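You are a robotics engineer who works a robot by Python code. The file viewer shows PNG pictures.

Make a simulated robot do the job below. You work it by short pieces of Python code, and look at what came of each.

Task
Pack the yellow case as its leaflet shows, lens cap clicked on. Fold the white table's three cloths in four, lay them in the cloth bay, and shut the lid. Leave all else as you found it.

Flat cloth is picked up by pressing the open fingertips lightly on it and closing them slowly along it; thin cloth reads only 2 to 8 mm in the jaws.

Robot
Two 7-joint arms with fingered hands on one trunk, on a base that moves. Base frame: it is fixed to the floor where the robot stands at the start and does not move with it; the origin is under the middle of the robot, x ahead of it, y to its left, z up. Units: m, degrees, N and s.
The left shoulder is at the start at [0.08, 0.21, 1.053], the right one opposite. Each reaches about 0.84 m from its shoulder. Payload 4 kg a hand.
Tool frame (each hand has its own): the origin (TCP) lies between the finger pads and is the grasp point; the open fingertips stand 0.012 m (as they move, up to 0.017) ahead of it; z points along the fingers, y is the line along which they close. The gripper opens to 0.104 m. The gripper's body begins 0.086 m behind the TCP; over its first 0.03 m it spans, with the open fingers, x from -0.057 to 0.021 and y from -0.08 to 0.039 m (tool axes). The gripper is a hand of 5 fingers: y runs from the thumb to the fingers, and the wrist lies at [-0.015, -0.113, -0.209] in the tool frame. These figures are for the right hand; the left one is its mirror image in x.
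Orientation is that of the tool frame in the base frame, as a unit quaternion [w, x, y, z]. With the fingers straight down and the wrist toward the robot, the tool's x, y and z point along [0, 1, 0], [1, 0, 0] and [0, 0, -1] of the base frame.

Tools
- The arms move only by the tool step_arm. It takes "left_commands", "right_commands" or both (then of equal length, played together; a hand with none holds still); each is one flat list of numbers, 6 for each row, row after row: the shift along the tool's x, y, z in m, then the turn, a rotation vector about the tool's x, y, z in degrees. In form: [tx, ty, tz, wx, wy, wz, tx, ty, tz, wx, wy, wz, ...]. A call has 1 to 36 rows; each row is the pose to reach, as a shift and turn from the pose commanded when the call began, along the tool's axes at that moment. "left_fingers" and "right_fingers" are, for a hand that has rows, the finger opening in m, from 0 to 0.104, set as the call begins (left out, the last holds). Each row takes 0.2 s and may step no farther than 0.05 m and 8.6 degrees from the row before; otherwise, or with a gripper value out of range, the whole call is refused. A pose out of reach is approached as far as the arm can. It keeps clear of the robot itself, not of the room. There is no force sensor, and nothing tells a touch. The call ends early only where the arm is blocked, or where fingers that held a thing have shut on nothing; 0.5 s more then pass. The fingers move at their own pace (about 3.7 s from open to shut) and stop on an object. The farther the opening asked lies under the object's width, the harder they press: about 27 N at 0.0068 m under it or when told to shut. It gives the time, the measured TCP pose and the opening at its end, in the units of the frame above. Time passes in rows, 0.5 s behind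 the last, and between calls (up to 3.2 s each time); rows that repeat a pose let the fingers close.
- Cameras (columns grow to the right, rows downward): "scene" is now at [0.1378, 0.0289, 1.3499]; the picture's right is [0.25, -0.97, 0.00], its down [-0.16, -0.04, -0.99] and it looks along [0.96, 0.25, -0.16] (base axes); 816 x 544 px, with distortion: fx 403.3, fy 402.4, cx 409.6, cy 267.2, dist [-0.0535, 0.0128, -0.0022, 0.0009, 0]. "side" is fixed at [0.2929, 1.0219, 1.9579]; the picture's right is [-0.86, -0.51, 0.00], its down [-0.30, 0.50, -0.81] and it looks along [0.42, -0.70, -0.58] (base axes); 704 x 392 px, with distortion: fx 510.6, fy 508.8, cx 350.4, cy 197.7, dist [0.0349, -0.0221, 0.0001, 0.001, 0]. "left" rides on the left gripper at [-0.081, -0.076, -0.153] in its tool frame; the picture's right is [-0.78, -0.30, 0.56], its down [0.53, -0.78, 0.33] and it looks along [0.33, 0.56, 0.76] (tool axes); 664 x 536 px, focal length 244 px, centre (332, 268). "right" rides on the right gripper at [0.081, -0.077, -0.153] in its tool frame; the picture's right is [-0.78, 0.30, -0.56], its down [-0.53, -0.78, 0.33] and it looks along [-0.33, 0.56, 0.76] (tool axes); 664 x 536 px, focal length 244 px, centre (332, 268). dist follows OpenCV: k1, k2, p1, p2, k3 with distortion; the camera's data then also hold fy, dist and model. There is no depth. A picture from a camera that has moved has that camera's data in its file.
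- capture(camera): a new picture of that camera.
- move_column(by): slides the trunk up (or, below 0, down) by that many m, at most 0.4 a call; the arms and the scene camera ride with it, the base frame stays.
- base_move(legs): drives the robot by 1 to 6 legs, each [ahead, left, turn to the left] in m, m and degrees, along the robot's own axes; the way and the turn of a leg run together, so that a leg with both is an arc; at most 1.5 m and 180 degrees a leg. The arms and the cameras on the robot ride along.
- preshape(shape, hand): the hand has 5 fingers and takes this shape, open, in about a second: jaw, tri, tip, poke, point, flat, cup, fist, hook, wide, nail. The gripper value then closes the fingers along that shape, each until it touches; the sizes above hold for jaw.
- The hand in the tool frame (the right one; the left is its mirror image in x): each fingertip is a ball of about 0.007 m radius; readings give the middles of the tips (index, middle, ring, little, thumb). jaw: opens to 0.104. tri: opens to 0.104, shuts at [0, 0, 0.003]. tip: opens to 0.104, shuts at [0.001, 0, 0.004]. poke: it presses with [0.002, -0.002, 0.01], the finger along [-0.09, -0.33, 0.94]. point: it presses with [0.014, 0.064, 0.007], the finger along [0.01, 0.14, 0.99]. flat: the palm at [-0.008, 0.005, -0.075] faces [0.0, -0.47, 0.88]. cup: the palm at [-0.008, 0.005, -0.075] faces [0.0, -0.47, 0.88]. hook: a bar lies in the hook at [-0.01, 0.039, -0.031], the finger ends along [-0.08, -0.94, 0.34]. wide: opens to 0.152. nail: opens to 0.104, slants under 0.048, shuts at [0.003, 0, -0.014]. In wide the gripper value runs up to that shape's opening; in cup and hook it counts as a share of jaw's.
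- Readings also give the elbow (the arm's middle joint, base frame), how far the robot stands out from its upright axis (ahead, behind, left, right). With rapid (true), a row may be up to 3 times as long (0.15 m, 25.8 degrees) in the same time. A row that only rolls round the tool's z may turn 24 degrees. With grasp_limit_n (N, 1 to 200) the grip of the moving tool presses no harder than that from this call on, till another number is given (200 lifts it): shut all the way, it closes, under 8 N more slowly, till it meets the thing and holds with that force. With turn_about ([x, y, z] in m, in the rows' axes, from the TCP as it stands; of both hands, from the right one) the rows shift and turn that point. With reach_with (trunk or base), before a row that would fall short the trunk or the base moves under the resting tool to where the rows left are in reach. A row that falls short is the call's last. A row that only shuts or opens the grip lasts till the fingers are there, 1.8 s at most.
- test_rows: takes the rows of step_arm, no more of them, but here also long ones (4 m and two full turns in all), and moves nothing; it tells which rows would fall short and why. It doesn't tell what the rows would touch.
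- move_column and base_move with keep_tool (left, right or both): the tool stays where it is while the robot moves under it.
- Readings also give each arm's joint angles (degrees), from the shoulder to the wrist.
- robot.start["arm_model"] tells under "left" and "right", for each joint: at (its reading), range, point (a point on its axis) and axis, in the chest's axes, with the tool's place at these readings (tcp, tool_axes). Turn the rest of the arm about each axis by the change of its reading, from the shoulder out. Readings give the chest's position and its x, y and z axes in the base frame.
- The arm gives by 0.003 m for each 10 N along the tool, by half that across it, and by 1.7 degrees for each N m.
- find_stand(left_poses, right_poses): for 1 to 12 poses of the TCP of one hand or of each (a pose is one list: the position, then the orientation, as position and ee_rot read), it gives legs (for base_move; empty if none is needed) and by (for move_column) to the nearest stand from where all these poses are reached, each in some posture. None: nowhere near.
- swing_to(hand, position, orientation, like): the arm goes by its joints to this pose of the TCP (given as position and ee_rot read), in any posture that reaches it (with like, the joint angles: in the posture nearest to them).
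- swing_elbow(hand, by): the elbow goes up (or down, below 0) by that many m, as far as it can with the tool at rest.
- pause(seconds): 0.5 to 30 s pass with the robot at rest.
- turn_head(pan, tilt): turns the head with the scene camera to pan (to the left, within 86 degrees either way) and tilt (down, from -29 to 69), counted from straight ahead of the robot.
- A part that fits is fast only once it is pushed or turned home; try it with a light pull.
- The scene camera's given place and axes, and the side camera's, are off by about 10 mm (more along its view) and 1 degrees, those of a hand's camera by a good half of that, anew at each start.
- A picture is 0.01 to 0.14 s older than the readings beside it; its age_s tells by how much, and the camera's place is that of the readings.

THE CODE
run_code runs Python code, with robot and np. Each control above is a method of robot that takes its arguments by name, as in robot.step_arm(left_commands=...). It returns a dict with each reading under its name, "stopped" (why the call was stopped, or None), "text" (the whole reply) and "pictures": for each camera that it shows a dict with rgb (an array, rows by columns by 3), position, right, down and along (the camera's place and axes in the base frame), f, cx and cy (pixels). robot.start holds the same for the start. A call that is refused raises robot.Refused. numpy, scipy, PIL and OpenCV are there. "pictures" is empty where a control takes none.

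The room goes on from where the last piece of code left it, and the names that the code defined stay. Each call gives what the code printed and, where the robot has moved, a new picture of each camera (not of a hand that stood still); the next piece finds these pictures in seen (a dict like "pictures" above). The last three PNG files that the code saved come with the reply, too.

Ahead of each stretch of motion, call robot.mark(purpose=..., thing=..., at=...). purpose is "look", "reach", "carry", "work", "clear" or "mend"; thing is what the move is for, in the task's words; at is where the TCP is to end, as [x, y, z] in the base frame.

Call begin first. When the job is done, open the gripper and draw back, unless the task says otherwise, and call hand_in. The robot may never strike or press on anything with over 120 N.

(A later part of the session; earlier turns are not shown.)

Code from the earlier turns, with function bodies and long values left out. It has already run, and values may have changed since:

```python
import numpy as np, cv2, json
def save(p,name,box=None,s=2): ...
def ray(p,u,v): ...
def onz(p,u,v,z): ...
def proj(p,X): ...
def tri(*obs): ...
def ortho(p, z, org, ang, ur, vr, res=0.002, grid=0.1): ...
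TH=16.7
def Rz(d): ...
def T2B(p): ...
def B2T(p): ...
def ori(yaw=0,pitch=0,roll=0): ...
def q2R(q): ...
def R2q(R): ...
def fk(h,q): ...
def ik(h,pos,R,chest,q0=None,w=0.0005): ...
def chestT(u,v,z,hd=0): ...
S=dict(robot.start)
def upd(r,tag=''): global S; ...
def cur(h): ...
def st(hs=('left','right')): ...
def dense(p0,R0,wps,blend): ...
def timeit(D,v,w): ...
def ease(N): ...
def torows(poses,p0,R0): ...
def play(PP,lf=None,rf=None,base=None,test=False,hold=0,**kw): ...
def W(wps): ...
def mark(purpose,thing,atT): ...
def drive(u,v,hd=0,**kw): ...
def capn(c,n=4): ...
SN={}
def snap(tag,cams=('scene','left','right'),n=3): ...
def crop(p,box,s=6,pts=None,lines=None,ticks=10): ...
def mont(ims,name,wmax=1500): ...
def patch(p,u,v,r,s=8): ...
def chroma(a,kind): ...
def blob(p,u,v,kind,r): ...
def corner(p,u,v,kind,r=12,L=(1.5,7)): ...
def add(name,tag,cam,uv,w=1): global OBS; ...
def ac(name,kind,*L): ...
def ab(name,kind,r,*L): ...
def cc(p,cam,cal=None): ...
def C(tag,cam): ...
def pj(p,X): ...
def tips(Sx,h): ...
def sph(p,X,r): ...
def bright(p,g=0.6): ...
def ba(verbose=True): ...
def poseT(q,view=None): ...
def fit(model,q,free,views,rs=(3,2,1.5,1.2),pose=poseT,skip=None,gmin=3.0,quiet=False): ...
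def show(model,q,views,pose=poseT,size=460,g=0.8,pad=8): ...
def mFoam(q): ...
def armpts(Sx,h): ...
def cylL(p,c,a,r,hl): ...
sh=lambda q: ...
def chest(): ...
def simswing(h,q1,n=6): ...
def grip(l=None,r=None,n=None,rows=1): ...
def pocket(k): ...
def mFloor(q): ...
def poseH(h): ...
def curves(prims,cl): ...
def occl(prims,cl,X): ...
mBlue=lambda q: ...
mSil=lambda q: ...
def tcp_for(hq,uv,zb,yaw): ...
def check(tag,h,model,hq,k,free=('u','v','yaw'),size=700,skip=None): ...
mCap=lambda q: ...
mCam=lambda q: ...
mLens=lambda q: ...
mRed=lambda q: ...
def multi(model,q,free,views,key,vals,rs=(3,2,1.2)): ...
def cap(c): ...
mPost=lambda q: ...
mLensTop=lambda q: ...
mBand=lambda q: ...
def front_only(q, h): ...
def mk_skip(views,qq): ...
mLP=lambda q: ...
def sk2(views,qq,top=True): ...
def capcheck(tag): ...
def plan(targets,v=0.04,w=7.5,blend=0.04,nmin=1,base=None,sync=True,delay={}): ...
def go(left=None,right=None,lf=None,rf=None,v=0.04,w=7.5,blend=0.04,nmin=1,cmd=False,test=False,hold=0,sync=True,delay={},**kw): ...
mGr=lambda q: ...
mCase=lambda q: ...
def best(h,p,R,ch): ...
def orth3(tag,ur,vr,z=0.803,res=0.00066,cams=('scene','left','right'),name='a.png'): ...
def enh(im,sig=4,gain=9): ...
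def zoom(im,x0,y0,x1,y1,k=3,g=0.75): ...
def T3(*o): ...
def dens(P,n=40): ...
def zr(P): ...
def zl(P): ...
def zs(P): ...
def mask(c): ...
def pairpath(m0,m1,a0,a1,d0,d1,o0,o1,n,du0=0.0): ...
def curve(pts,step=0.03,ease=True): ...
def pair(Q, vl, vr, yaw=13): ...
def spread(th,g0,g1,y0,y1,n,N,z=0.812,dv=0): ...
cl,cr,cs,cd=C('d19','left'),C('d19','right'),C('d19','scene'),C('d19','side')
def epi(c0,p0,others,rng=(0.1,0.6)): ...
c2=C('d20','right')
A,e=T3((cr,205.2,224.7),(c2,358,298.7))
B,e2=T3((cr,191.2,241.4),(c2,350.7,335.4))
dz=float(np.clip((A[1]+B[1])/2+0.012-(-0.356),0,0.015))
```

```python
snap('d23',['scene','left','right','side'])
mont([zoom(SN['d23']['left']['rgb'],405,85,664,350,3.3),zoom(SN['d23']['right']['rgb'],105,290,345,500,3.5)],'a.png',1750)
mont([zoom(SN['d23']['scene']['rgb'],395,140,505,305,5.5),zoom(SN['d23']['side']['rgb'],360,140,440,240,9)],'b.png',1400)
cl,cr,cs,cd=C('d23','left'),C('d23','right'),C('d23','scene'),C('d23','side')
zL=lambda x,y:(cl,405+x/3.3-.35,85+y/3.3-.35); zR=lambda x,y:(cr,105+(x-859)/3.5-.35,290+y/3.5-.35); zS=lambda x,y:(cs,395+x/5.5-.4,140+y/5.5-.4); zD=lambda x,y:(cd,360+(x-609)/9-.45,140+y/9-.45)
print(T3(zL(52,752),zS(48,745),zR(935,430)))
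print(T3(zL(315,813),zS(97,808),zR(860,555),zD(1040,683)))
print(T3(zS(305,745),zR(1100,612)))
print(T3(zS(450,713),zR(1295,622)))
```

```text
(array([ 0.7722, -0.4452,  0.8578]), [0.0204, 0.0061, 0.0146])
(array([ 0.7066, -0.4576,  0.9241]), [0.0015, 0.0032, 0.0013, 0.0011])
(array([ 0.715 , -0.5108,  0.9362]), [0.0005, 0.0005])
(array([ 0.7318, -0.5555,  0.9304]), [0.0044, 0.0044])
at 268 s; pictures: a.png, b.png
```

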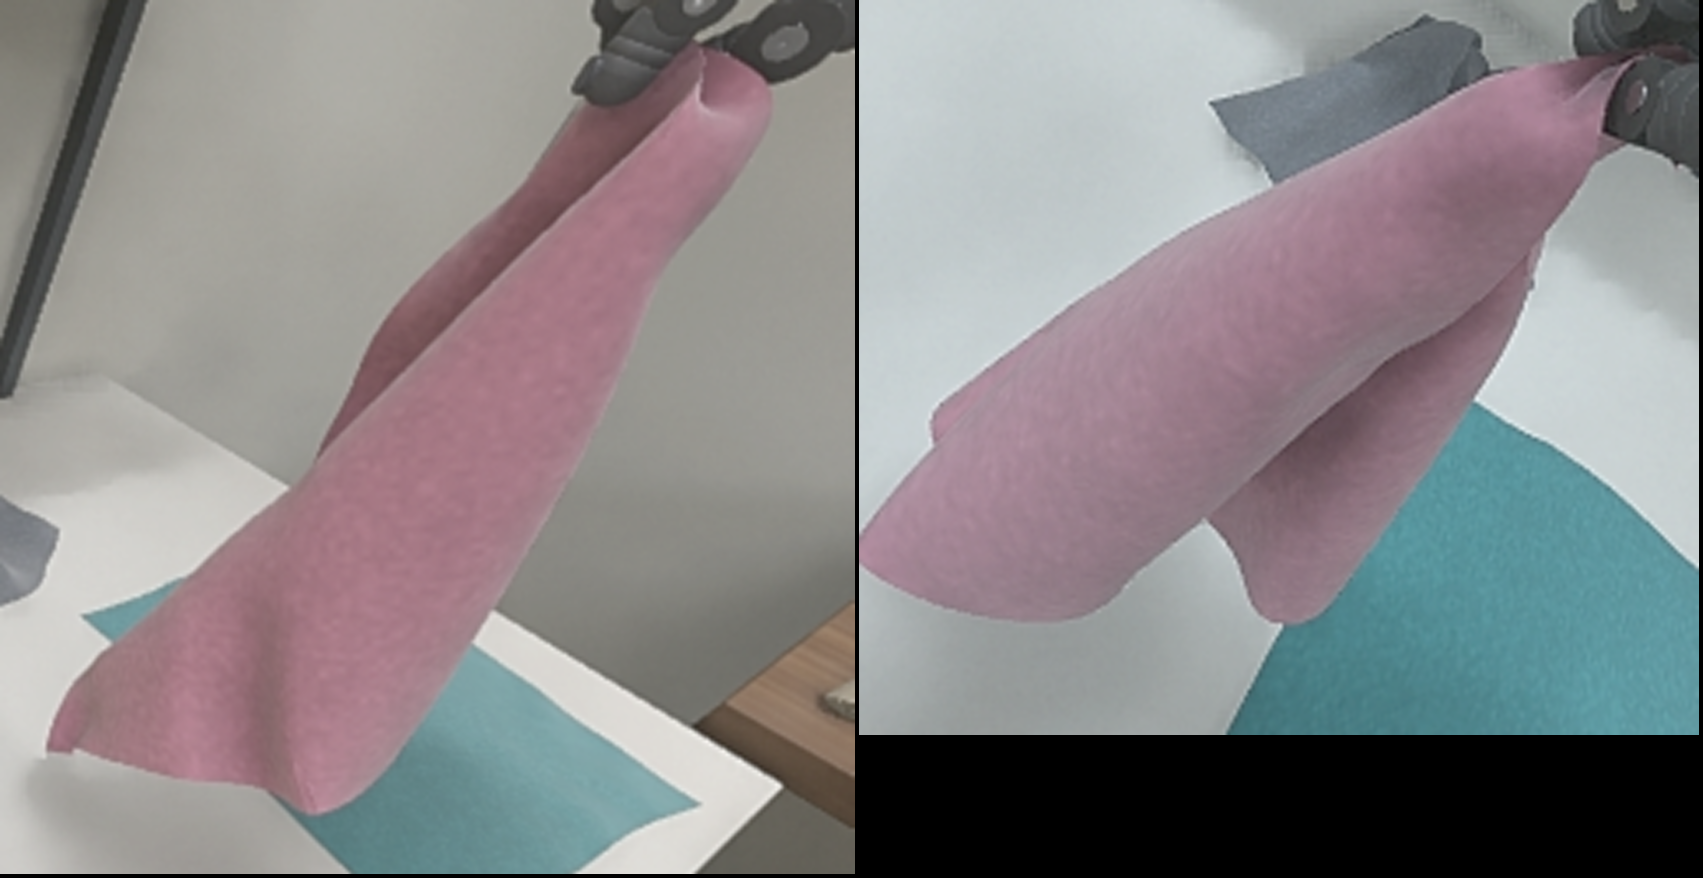

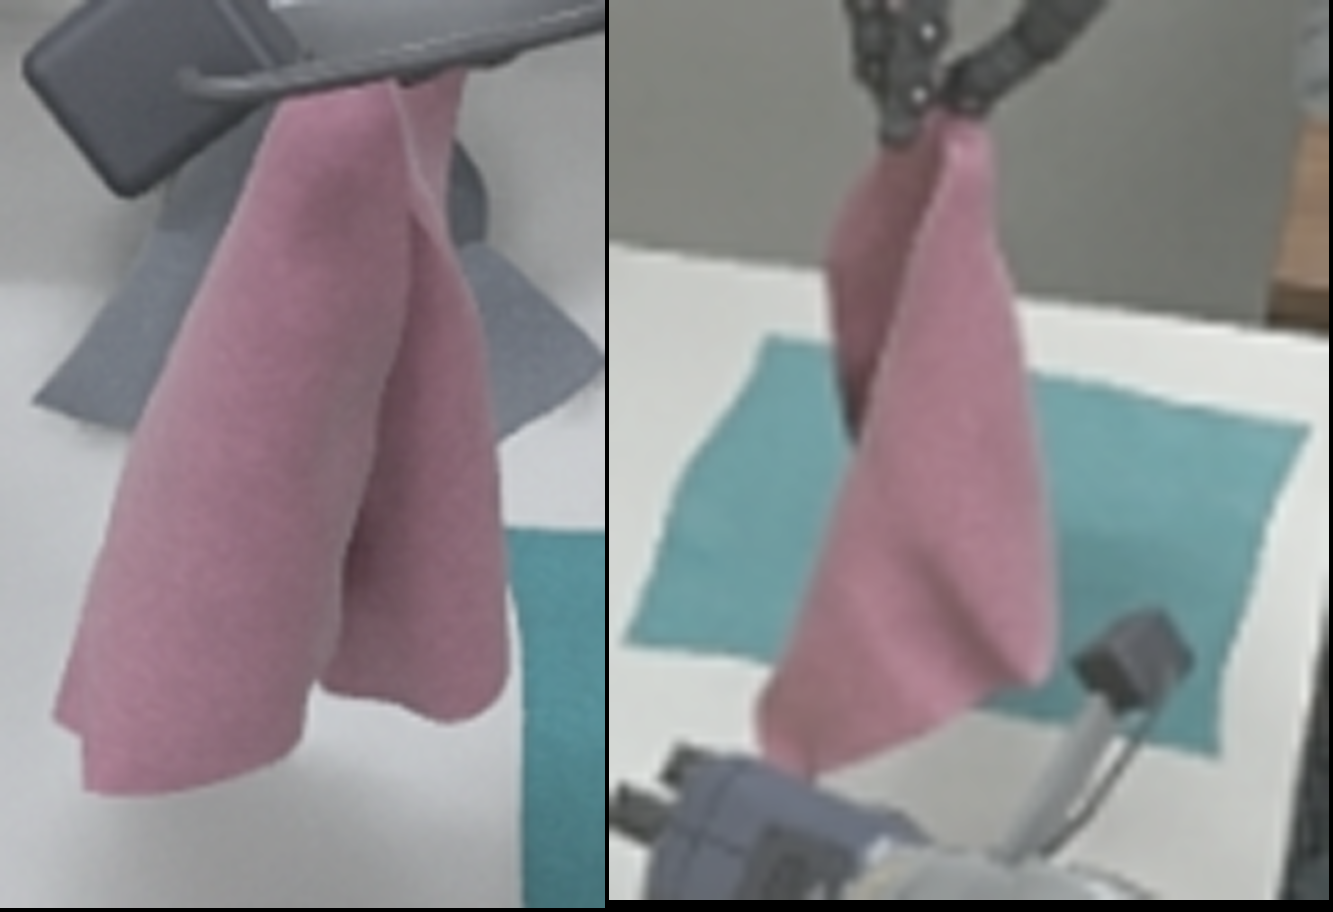

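```python
def match(z0,P0,z1,P1):
    D=dens(np.array(P1,float),25)
    for p in P0:
        res=[tri(z0(*p),z1(*q)) for q in D]; k=int(np.argmin([sum(e) for X,e in res])); X=res[k][0]
        print(p,D[k].round(0),B2T(X).round(3),res[k][1][0],'dist',round(np.linalg.norm(X-cur('right')[0]),3),'L',((pj(cl,X)[0]-[405,85])*3.3).round(0))
edgeR=[(1600,150),(1545,232),(1480,300),(1400,355),(1300,435),(1205,520),(1135,575),(1105,608),(1060,621),(1000,618),(930,600),(862,565)]
edgeS=[(395,85),(412,210),(405,310),(375,400),(360,500),(342,570),(335,640),(312,690),(303,740),(280,762),(220,783),(150,793),(86,792)]
match(zR,edgeR,zS,edgeS)
print()
match(zL,[(315,813),(275,795),(230,783),(180,777),(120,765),(75,752),(50,750),(55,715),(80,680)],zD,[(1045,680),(1035,686),(1000,680),(965,700),(900,740),(820,772),(790,780),(760,745),(757,715),(775,680)])
mont([zoom(SN['d23']['right']['rgb'],140,380,280,500,6,1.0),zoom(SN['d23']['scene']['rgb'],405,210,495,300,9,1.0)],'a.png',1750)
```

```text
(1600, 150) [396.  95.] [ 0.745 -0.513  1.126] 0.0001 dist 0.035 L [812.  84.]
(1545, 232) [409. 190.] [ 0.745 -0.519  1.101] 0.0001 dist 0.042 L [722. 203.]
(1480, 300) [407. 286.] [ 0.746 -0.522  1.072] 0.0001 dist 0.063 L [629. 313.]
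(1400, 355) [382. 378.] [ 0.744 -0.52   1.045] 0.0001 dist 0.088 L [558. 408.]
(1300, 435) [356. 514.] [ 0.742 -0.519  0.998] 0.0 dist 0.133 L [455. 539.]
(1205, 520) [334. 642.] [ 0.734 -0.518  0.956] 0.0001 dist 0.176 L [395. 646.]
(1135, 575) [308. 710.] [ 0.723 -0.512  0.941] 0.0 dist 0.193 L [393. 700.]
(1105, 608) [303. 740.] [ 0.716 -0.511  0.938] 0.0001 dist 0.199 L [403. 721.]
(1060, 621) [275. 764.] [ 0.711 -0.504  0.934] 0.0001 dist 0.205 L [397. 745.]
(1000, 618) [227. 780.] [ 0.707 -0.491  0.931] 0.0001 dist 0.209 L [383. 769.]
(930, 600) [167. 791.] [ 0.705 -0.476  0.93 ] 0.0001 dist 0.214 L [361. 792.]
(862, 565) [101. 792.] [ 0.705 -0.459  0.928] 0.0 dist 0.22 L [327. 812.]

(315, 813) [1041.  683.] [ 0.706 -0.443  0.937] 0.0001 dist 0.217 L [314. 812.]
(275, 795) [1020.  683.] [ 0.709 -0.401  0.967] 0.0 dist 0.21 L [274. 794.]
(230, 783) [1018.  683.] [ 0.703 -0.335  1.018] 0.0 dist 0.227 L [229. 782.]
(180, 777) [1022.  684.] [ 0.697 -0.29   1.052] 0.0 dist 0.254 L [178. 775.]
(120, 765) [1024.  684.] [ 0.694 -0.263  1.073] 0.0001 dist 0.275 L [118. 765.]
(75, 752) [1022.  684.] [ 0.693 -0.252  1.082] 0.0001 dist 0.284 L [ 74. 752.]
(50, 750) [1024.  684.] [ 0.692 -0.245  1.086] 0.0001 dist 0.29 L [ 48. 750.]
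(55, 715) [1004.  681.] [ 0.7   -0.258  1.077] 0.0 dist 0.278 L [ 54. 714.]
(80, 680) [758. 712.] [ 0.817 -0.486  0.869] 0.0 dist 0.261 L [ 79. 679.]
at 268 s; pictures: a.png
```

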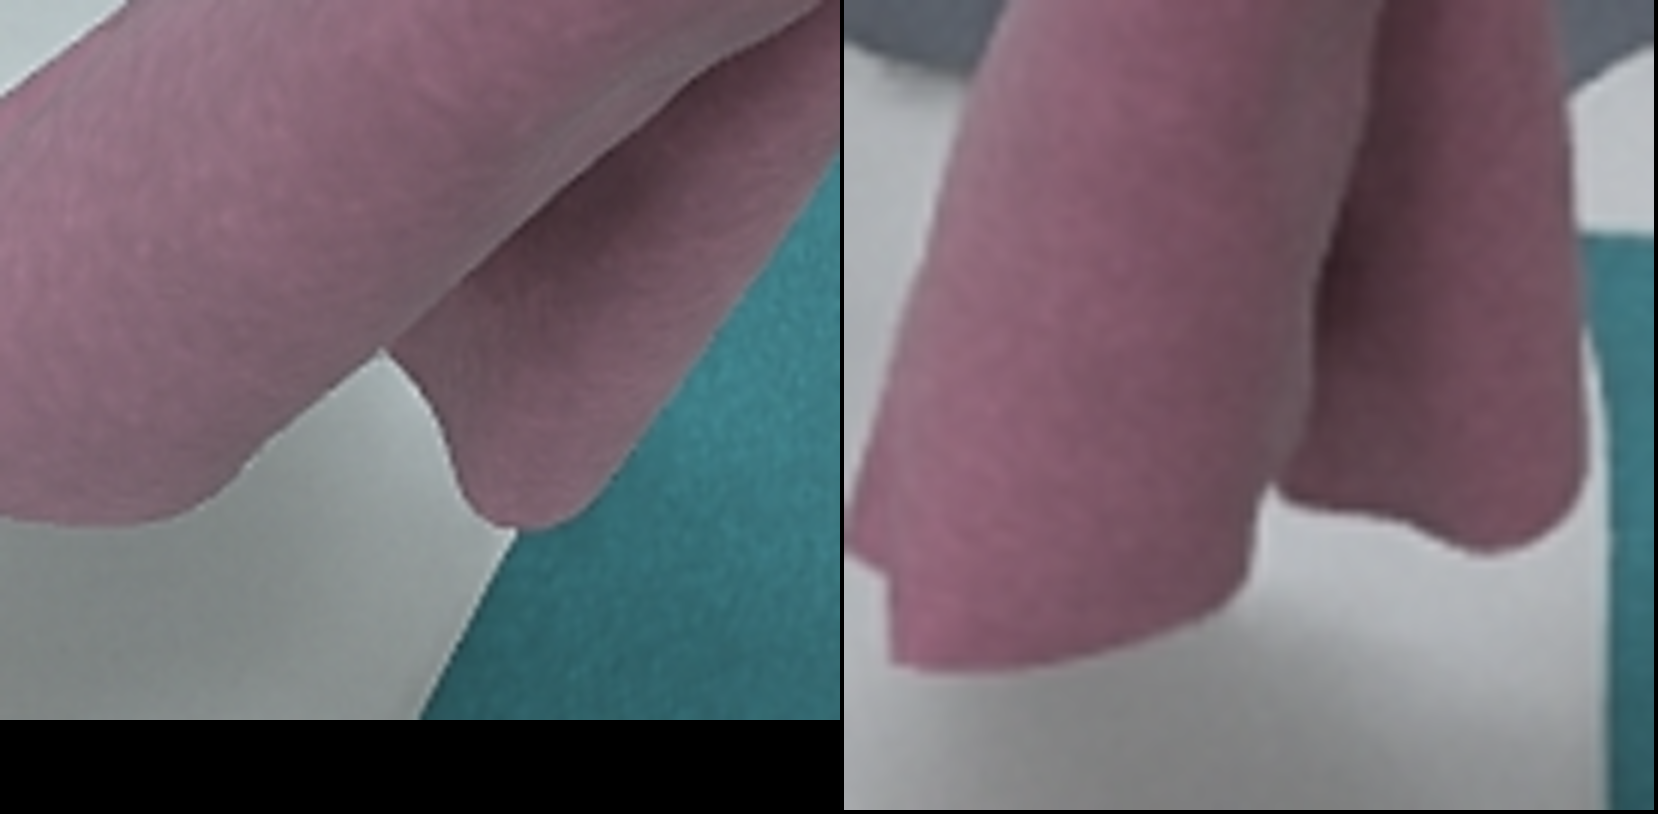

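```python
def cand(uR,vR,rot,pit=25):
    rel=Rz(rot)@np.array([-0.058,0.031,-0.168]); pL=np.array([uR,vR,1.125])+rel
    RLg=ori(112+rot,0,-70); z=(Rz(-TH)@RLg)[:,2]
    return pL,RLg,z
for uR,vR,rot in ((0.86,-0.47,-35),(0.86,-0.42,-30),(0.87,-0.50,-45),(0.86,-0.38,-20)):
    pL,RLg,z=cand(uR,vR,rot); print(uR,vR,rot,pL.round(3),z.round(2))
    go(left=[(pL-0.07*z,RLg),(pL,RLg)],right=[((uR,vR,1.125),ori(10+rot,25)),((uR,vR,1.1251),ori(10+rot,25))],test=True)
```

```text
0.86 -0.47 -35 [ 0.83  -0.411  0.957] [ 0.92 -0.21 -0.34]
15 rows; every row is in reach
left fingertips at the last pose, as now bent (base frame): [[0.918, -0.118, 0.964], [0.912, -0.119, 0.947], [0.853, -0.167, 0.953], [0.844, -0.168, 0.945], [0.919, -0.193, 0.956]]
right fingertips at the last pose, as now bent (base frame): [[0.962, -0.192, 1.122], [0.961, -0.214, 1.122], [0.924, -0.224, 1.183], [0.92, -0.235, 1.186], [0.953, -0.202, 1.117]]
0.86 -0.42 -30 [ 0.825 -0.364  0.957] [ 0.93 -0.13 -0.34]
15 rows; every row is in reach
left fingertips at the last pose, as now bent (base frame): [[0.896, -0.074, 0.964], [0.89, -0.075, 0.947], [0.836, -0.128, 0.953], [0.827, -0.13, 0.945], [0.904, -0.149, 0.956]]
right fingertips at the last pose, as now bent (base frame): [[0.947, -0.144, 1.122], [0.948, -0.165, 1.122], [0.912, -0.179, 1.183], [0.909, -0.19, 1.186], [0.938, -0.155, 1.117]]
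0.87 -0.5 -45 [ 0.851 -0.437  0.957] [ 0.86 -0.37 -0.34]
14 rows; every row is in reach
left fingertips at the last pose, as now bent (base frame): [[0.952, -0.138, 0.964], [0.945, -0.138, 0.947], [0.879, -0.175, 0.953], [0.87, -0.175, 0.945], [0.939, -0.212, 0.956]]
right fingertips at the last pose, as now bent (base frame): [[0.982, -0.219, 1.122], [0.978, -0.24, 1.122], [0.94, -0.243, 1.183], [0.933, -0.254, 1.186], [0.971, -0.227, 1.117]]
0.86 -0.38 -20 [ 0.816 -0.331  0.957] [ 0.94  0.03 -0.34]
17 rows; every row is in reach
left fingertips at the last pose, as now bent (base frame): [[0.871, -0.046, 0.964], [0.866, -0.048, 0.947], [0.821, -0.109, 0.953], [0.813, -0.113, 0.945], [0.892, -0.118, 0.956]]
right fingertips at the last pose, as now bent (base frame): [[0.933, -0.106, 1.122], [0.938, -0.126, 1.122], [0.905, -0.146, 1.183], [0.904, -0.158, 1.186], [0.927, -0.118, 1.117]]
at 268 s; pictures: scene, side
```

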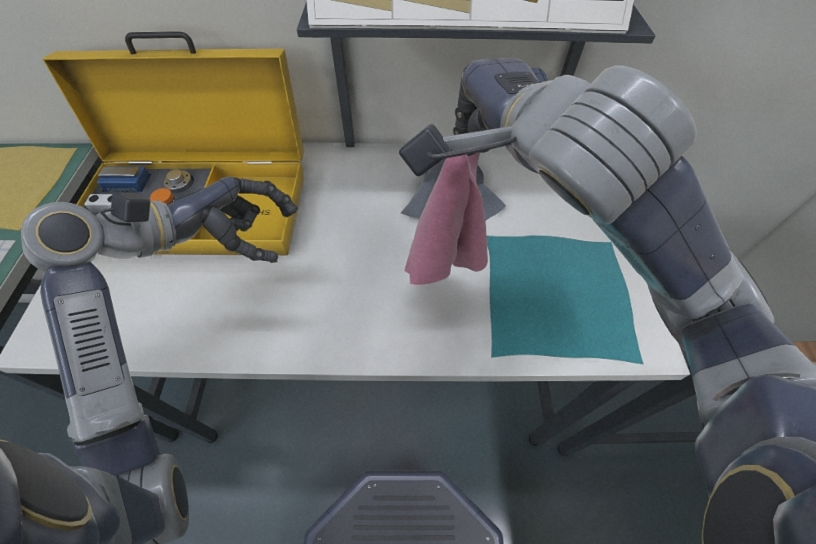

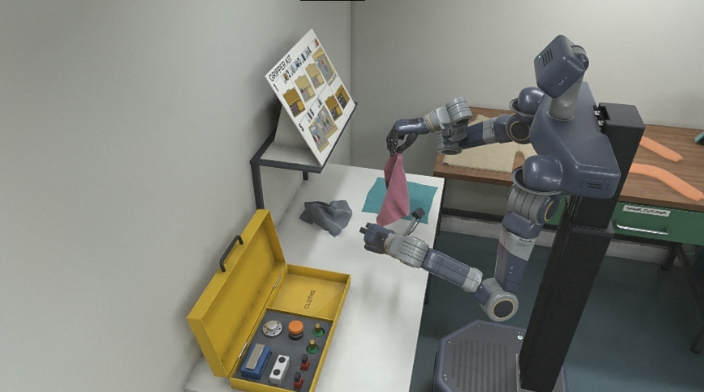

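```python
pL,RLg,z=cand(0.87,-0.50,-45)
mark('mend','pink cloth',tuple(pL-0.08*z))
go(left=[(pL-0.08*z,RLg)],right=[((0.87,-0.50,1.125),ori(-35,25))],lf=0.075,v=0.03,w=6,nmin=12)
st()
```

```text
t 272.4 base T [ 0.2952 -0.4449] 0.3 chest z 1.2021 head [-0.1, 56.0]
left [ 0.7819 -0.4083  0.9844] y [ 0.392  0.92  -0.003] z [ 0.863 -0.369 -0.346] gap 0.0717 tri q [57.0, -25.5, -89.1, 111.0, -76.7, -51.0, 126.5] elb [ 0.289 -0.335  0.931]
right [ 0.8704 -0.5009  1.1249] y [ 0.742 -0.519  0.425] z [ 0.349 -0.242 -0.905] gap 0.0 tri q [5.1, 97.1, -84.4, 84.7, 34.5, -115.4, 96.9] elb [ 0.673 -0.701  1.237]
at 273 s; pictures: scene, right, left, side
```

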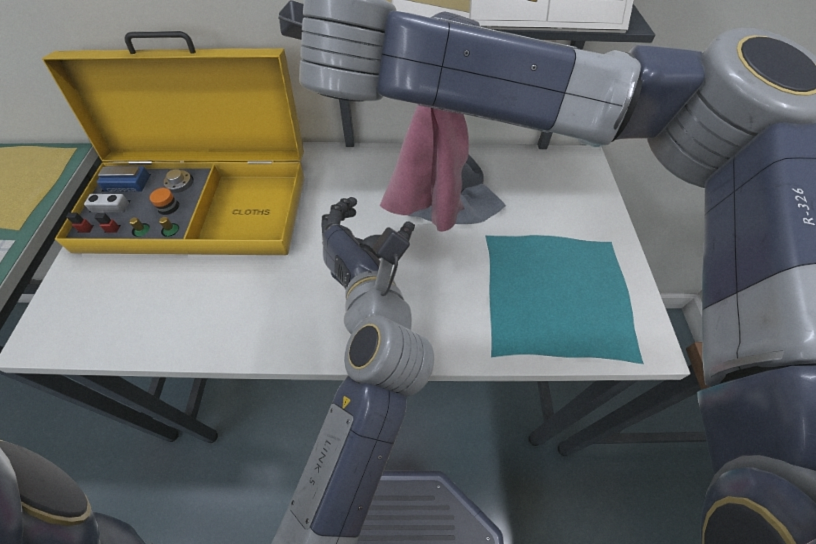

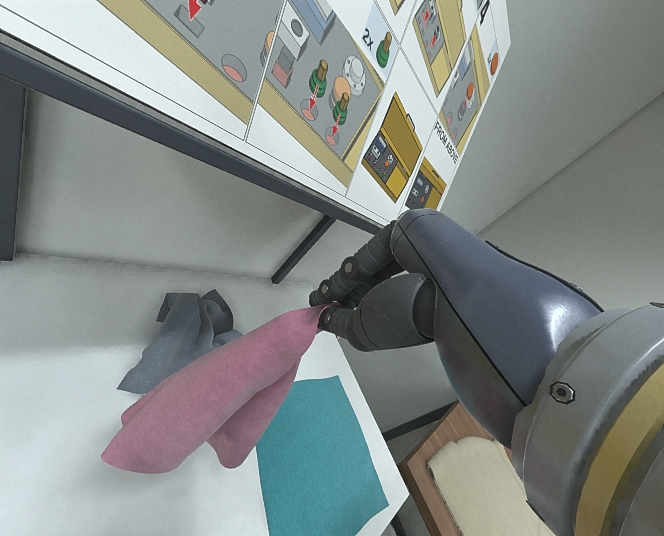

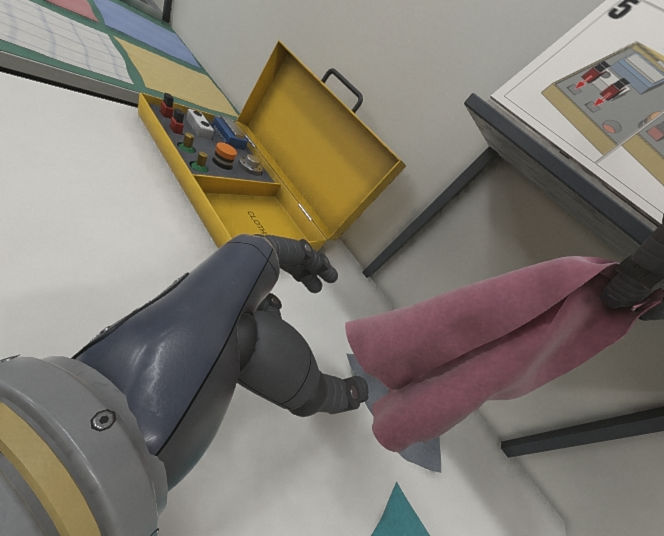

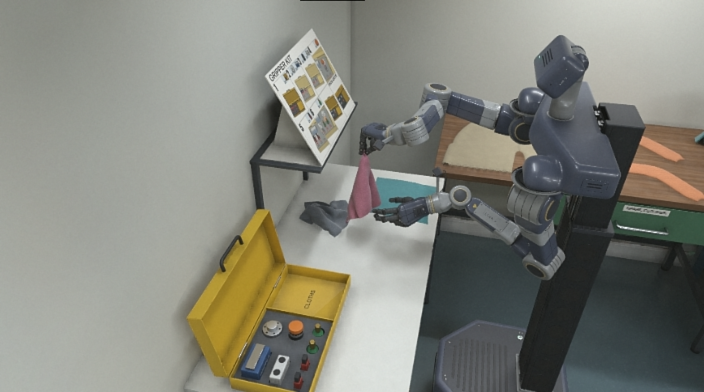

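```python
snap('d24',['scene','left','right','side'],n=1)
mont([zoom(SN['d24']['left']['rgb'],230,100,664,420,2.2),zoom(SN['d24']['right']['rgb'],105,290,345,500,3.2)],'a.png',1750)
mont([zoom(SN['d24']['scene']['rgb'],370,100,500,270,5.5),zoom(SN['d24']['side']['rgb'],330,130,420,240,8)],'b.png',1500)
```

```text
at 274 s; pictures: a.png, b.png
```

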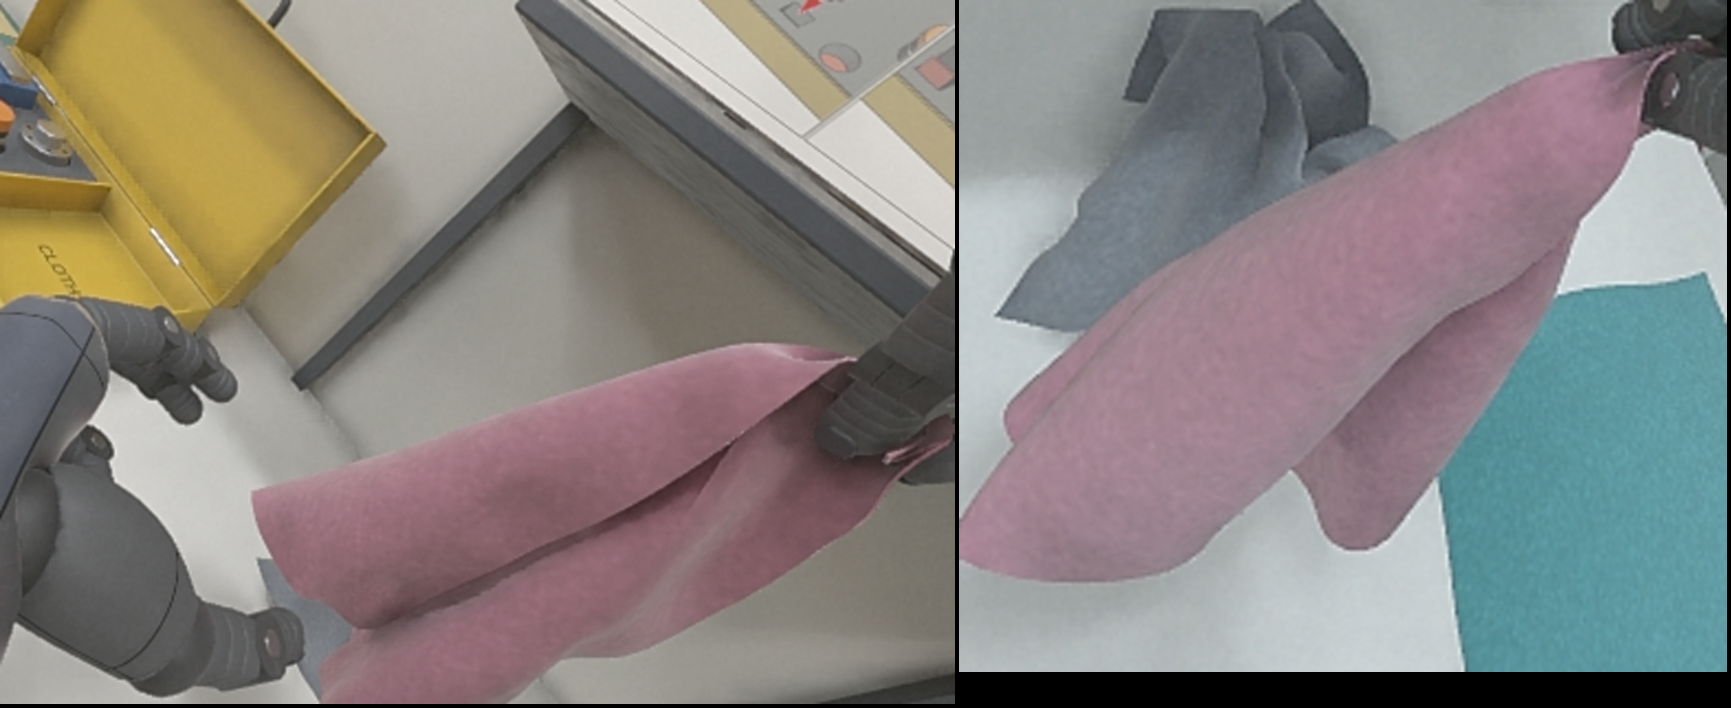

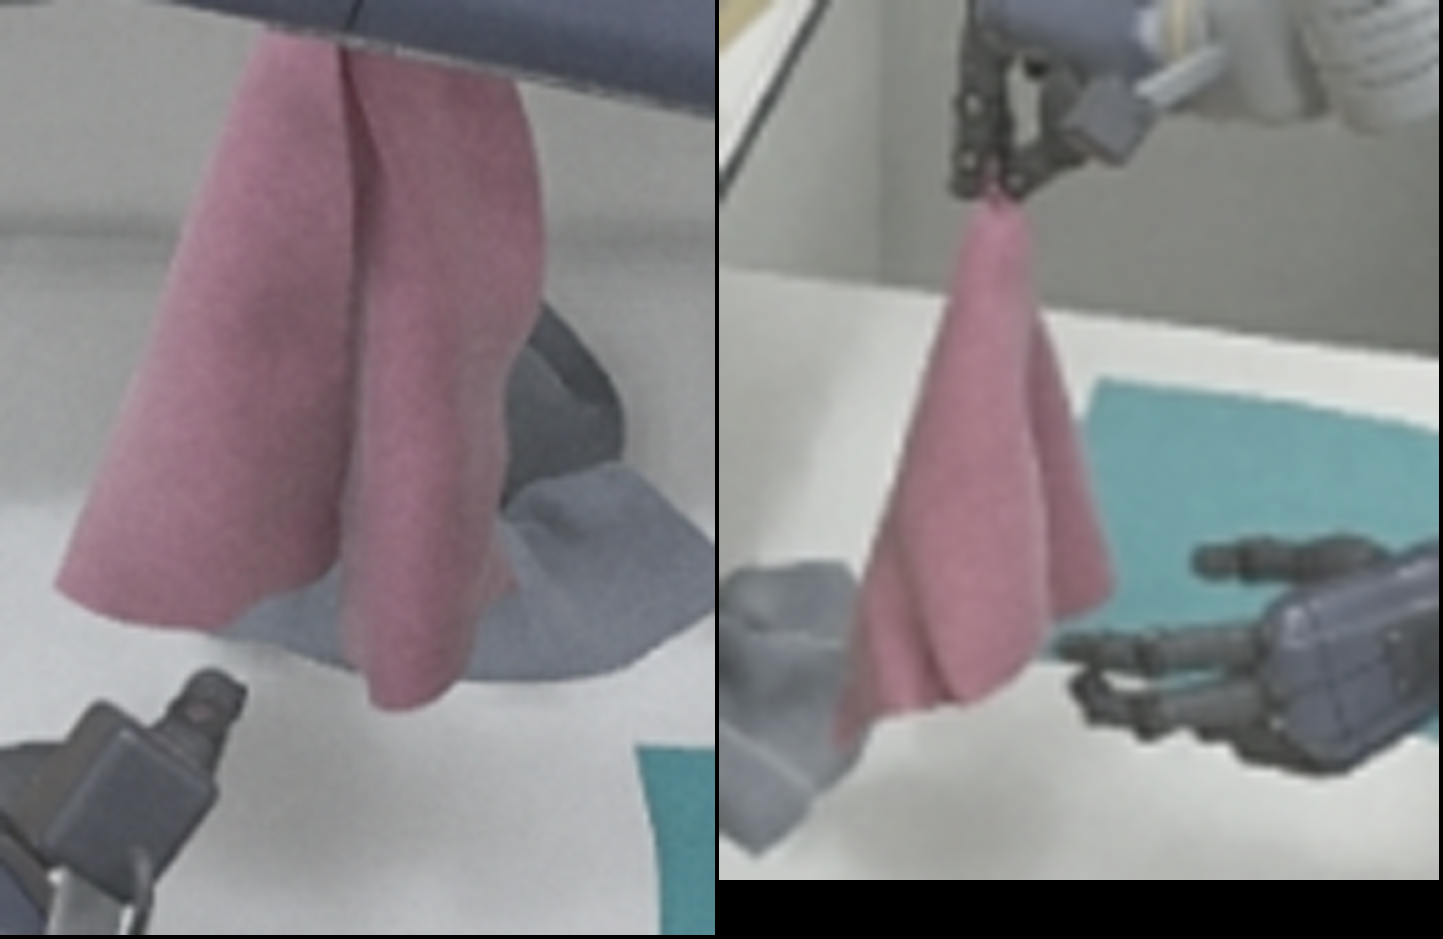

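```python
snap('d25',['scene','left','right','side'],n=1)
cl,cr,cs,cd=C('d25','left'),C('d25','right'),C('d25','scene'),C('d25','side')
mont([zoom(cl['rgb'],330,290,520,470,4.5,0.8),zoom(cs['rgb'],370,150,490,245,7.5,0.8)],'a.png',1800)
mont([zoom(cr['rgb'],90,360,290,490,4.5,0.8),zoom(cd['rgb'],335,170,395,230,10,0.8)],'b.png',1800)
```

```text
at 274 s; pictures: a.png, b.png
```

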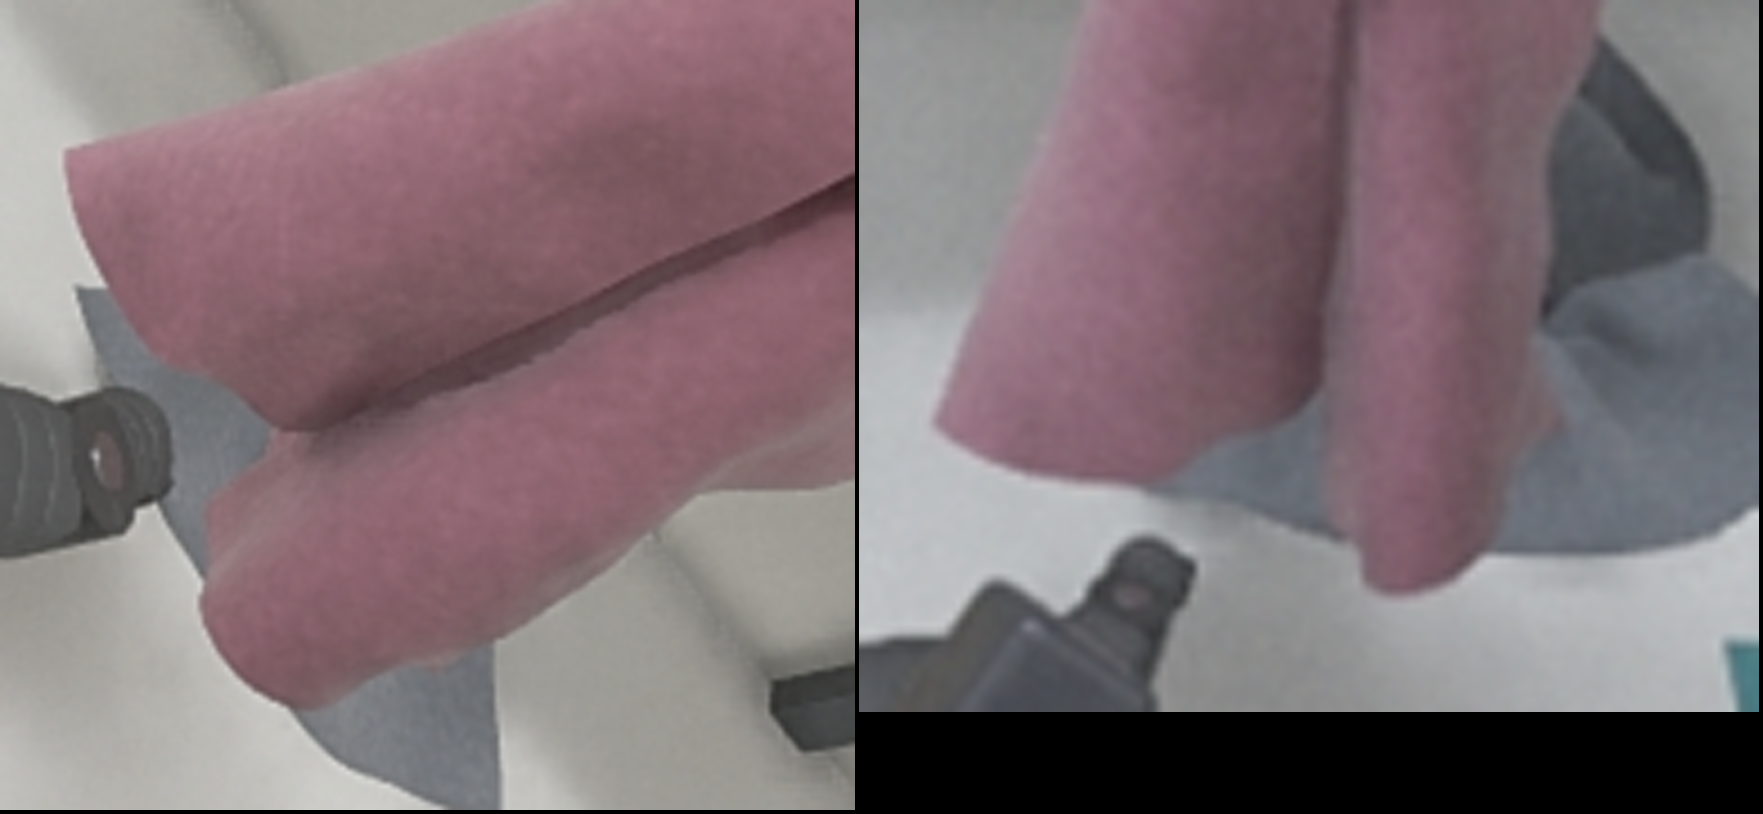

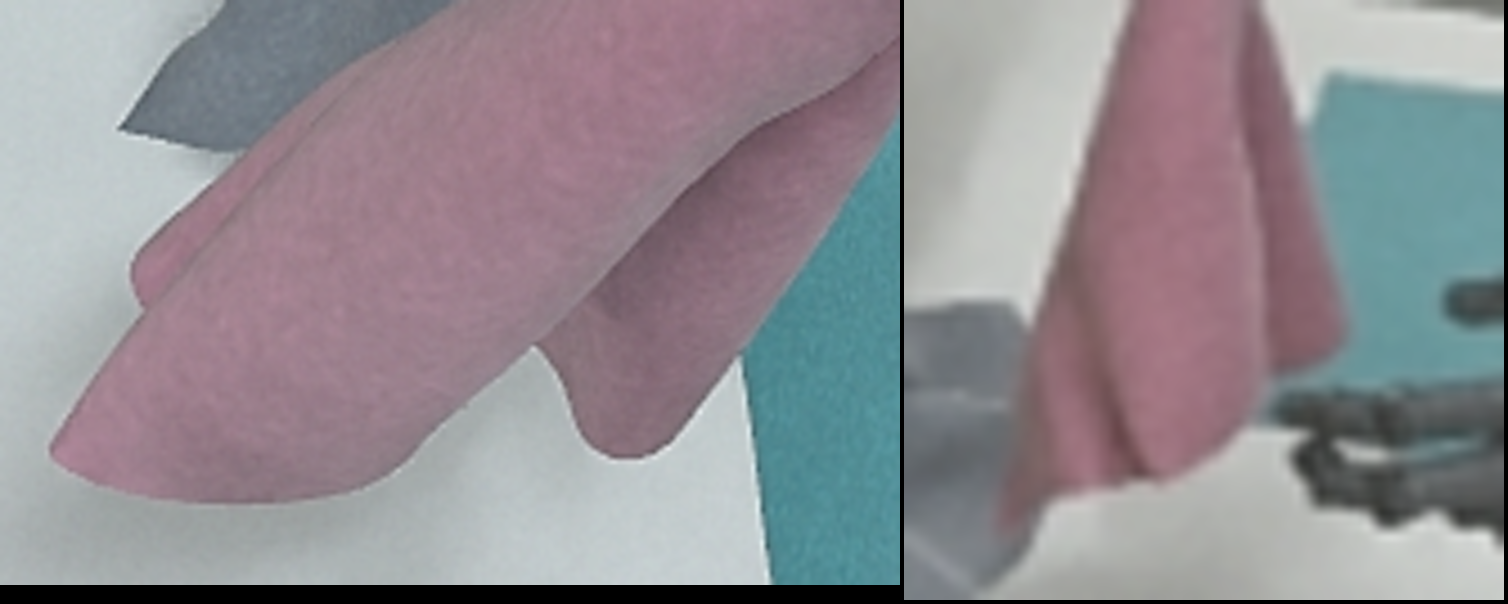

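```python
zL=lambda x,y:(cl,330+x/4.5-.39,290+y/4.5-.39); zS=lambda x,y:(cs,370+(x-859)/7.5-.43,150+y/7.5-.43); zR=lambda x,y:(cr,90+x/4.5-.39,360+y/4.5-.39); zD=lambda x,y:(cd,335+(x-904)/10-.45,170+y/10-.45)
rimL=[(66,152),(75,215),(105,280),(140,340),(165,362),(205,378),(245,405),(275,427),(305,431),(340,415)]
rimS=[(935,422),(970,455),(1040,474),(1120,483),(1170,483),(1215,445),(1260,428),(1300,412),(1320,380),(1323,340)]
match(zL,rimL,zS,rimS)
print()
match(zL,[(270,455),(215,505),(207,540),(200,600),(230,665),(300,710),(360,685),(440,668)],zS,[(1325,480),(1330,520),(1360,545),(1365,580),(1400,597),(1460,585),(1500,530),(1510,470),(1560,430)])
print(T3(zR(133,275),zD(1000,530)))
```

```text
(66, 152) [935. 422.] [ 0.848 -0.406  0.934] 0.0001 dist 0.214 L [-200.  787.]
(75, 215) [992. 461.] [ 0.83  -0.419  0.942] 0.0001 dist 0.204 L [-194.  832.]
(105, 280) [1062.  477.] [ 0.824 -0.434  0.944] 0.0 dist 0.198 L [-172.  880.]
(140, 340) [1128.  483.] [ 0.822 -0.448  0.944] 0.0 dist 0.194 L [-146.  925.]
(165, 362) [1148.  483.] [ 0.808 -0.452  0.96 ] 0.0 dist 0.183 L [-128.  941.]
(205, 378) [1148.  483.] [ 0.777 -0.451  0.995] 0.0 dist 0.167 L [-98. 953.]
(245, 405) [1160.  483.] [ 0.761 -0.453  1.013] 0.0 dist 0.163 L [-69. 972.]
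(275, 427) [1170.  483.] [ 0.753 -0.455  1.023] 0.0 dist 0.162 L [-47. 988.]
(305, 431) [1160.  483.] [ 0.74  -0.453  1.037] 0.0 dist 0.164 L [-25. 991.]
(340, 415) [1134.  483.] [ 0.725 -0.449  1.054] 0.0 dist 0.17 L [  0. 980.]

(270, 455) [1325.  480.] [ 0.838 -0.487  0.935] 0.0054 dist 0.193 L [ -56. 1028.]
(215, 505) [1328.  502.] [ 0.856 -0.493  0.9  ] 0.0 dist 0.226 L [ -91. 1046.]
(207, 540) [1344.  532.] [ 0.847 -0.496  0.9  ] 0.0 dist 0.226 L [ -97. 1071.]
(200, 600) [1476.  563.] [ 0.931 -0.541  0.79 ] 0.0 dist 0.343 L [-102. 1115.]
(230, 665) [1380.  587.] [ 0.799 -0.499  0.94 ] 0.0 dist 0.199 L [ -80. 1163.]
(300, 710) [1363.  567.] [ 0.766 -0.492  0.985] 0.0 dist 0.175 L [ -29. 1196.]
(360, 685) [1341.  529.] [ 0.757 -0.486  1.006] 0.0 dist 0.165 L [  15. 1177.]
(440, 668) [1326.  491.] [ 0.749 -0.482  1.025] 0.0 dist 0.158 L [  74. 1165.]
(array([ 0.9043, -0.4228,  0.8799]), [0.011, 0.011])
at 274 s; pictures: none, as the robot has not moved
```

```python
X,e=T3(zL(438,670),zS(1562,428)); print('FR',X,e, np.linalg.norm(X-B2T(cur('right')[0])))
edL=[(655,308),(640,316),(625,335),(600,353),(560,376),(520,395),(490,399)]
edS=[(463,113),(467,130),(469,148),(466,163),(462,172),(462,190),(461,197),(464,207)]
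match(lambda x,y:(cl,x,y),edL,lambda x,y:(cs,x,y),edS)
go(left=[((0.76,-0.33,0.99),ori(25,5,-62)),((0.78,-0.30,0.98),ori(0,5,-55))],right=[((0.83,-0.52,1.125),ori(30,25)),((0.78,-0.52,1.125),ori(95,25))],test=True)
```

```text
FR [ 0.8579 -0.5423  0.925 ] [0.0012, 0.0012] 0.20451479110641307
(655, 308) [463. 113.] [ 0.838 -0.51   1.119] 0.0086 dist 0.034 L [859. 792.]
(640, 316) [463. 113.] [ 0.846 -0.513  1.113] 0.0072 dist 0.029 L [800. 806.]
(625, 335) [463. 113.] [ 0.858 -0.519  1.102] 0.0025 dist 0.031 L [732. 839.]
(600, 353) [464. 118.] [ 0.868 -0.525  1.086] 0.0 dist 0.046 L [643. 884.]
(560, 376) [467. 134.] [ 0.876 -0.534  1.055] 0.0002 dist 0.078 L [511. 959.]
(520, 395) [468. 152.] [ 0.879 -0.54   1.02 ] 0.0 dist 0.113 L [ 380. 1023.]
(490, 399) [466. 162.] [ 0.892 -0.542  0.99 ] 0.0001 dist 0.143 L [ 280. 1036.]
19 rows; every row is in reach
left fingertips at the last pose, as now bent (base frame): [[0.877, -0.058, 0.989], [0.875, -0.048, 0.975], [0.808, -0.008, 0.991], [0.804, 0.003, 0.986], [0.79, -0.078, 0.974]]
right fingertips at the last pose, as now bent (base frame): [[0.886, -0.276, 1.122], [0.904, -0.266, 1.122], [0.931, -0.293, 1.183], [0.943, -0.291, 1.186], [0.899, -0.279, 1.117]]
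at 274 s; pictures: scene, side
```

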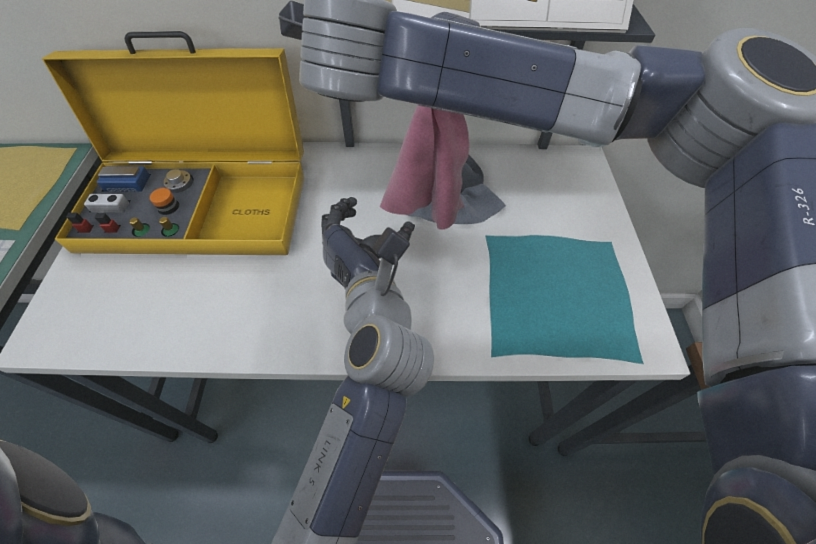

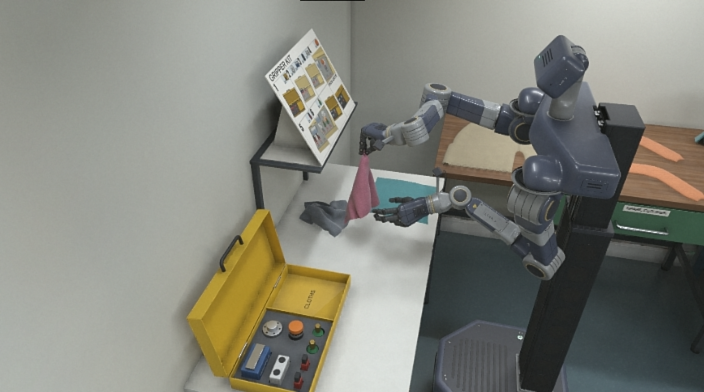

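```python
mark('mend','pink cloth',(0.80,-0.36,0.97))
go(left=[((0.77,-0.36,0.99),ori(30,3,-66)),((0.80,-0.35,0.97),ori(0,0,-68))],right=[((0.83,-0.52,1.125),ori(28,25)),((0.78,-0.52,1.125),ori(90,25))],lf=0.045,w=7)
st()
```

```text
t 278.0 base T [ 0.2952 -0.4448] 0.3 chest z 1.2037 head [-0.1, 56.0]
left [ 0.8002 -0.3495  0.9703] y [1.    0.003 0.   ] z [ 0.003 -0.927 -0.375] gap 0.0438 tri q [28.2, 13.4, -15.0, 98.6, 66.6, -73.1, 16.0] elb [ 0.418 -0.208  0.907]
right [ 0.78   -0.5201  1.1243] y [-0.004  0.904  0.427] z [-0.004  0.426 -0.904] gap 0.0 tri q [44.2, 78.3, -62.3, 82.9, 123.7, -76.8, -51.9] elb [ 0.576 -0.872  1.134]
at 278 s; pictures: scene, right, left, side
```

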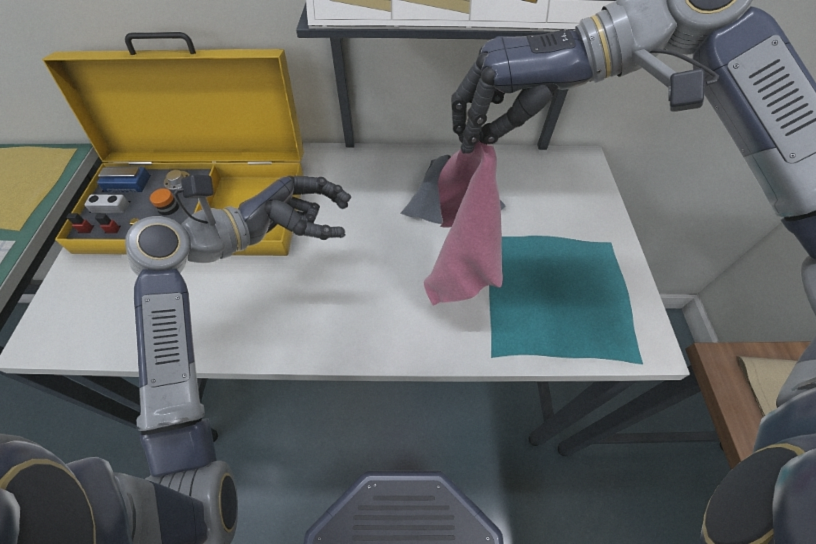

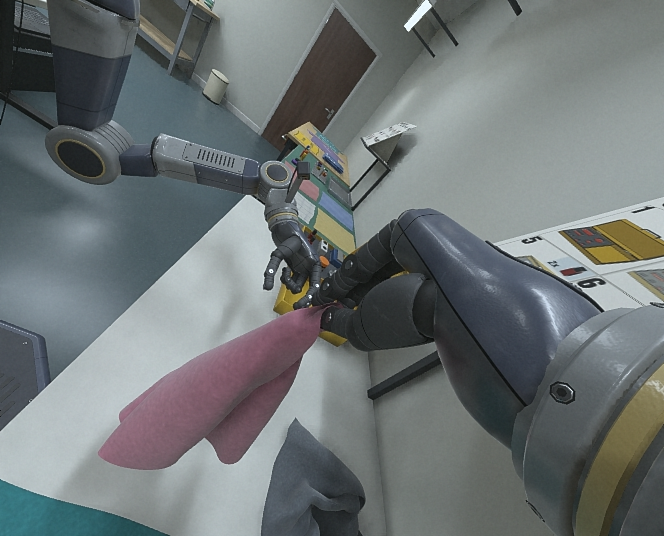

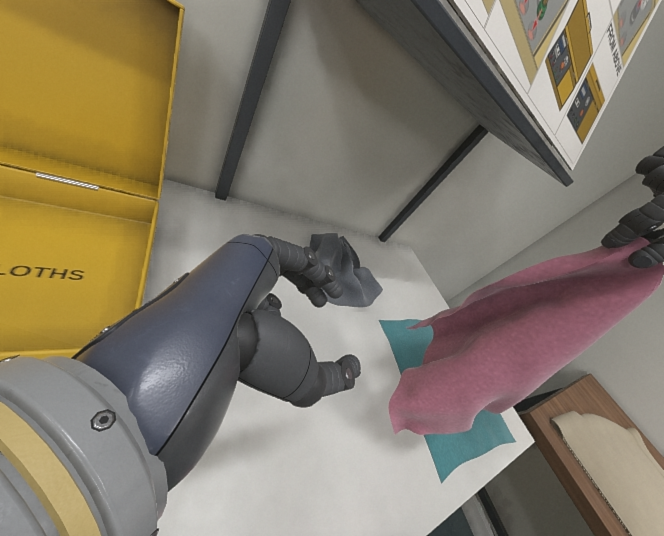

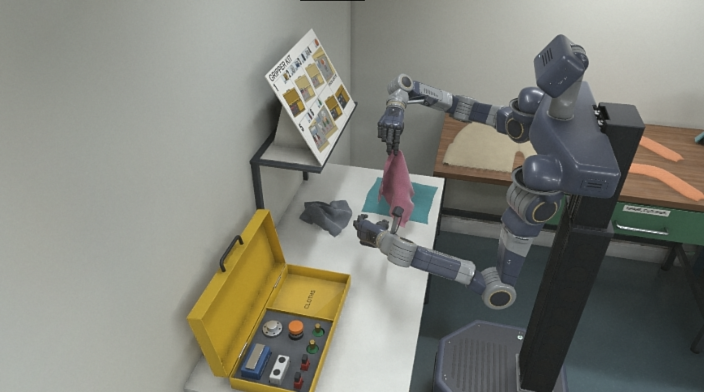

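```python
snap('d26',['scene','left','right','side'],n=1)
cl,cr,cs,cd=C('d26','left'),C('d26','right'),C('d26','scene'),C('d26','side')
mont([zoom(cl['rgb'],300,100,664,420,2.6,0.8),zoom(cr['rgb'],105,290,345,520,3.2,0.8)],'a.png',1800)
mont([zoom(cs['rgb'],370,130,510,310,5,0.8),zoom(cd['rgb'],350,140,440,250,8,0.8)],'b.png',1500)
```

```text
at 280 s; pictures: a.png, b.png
```

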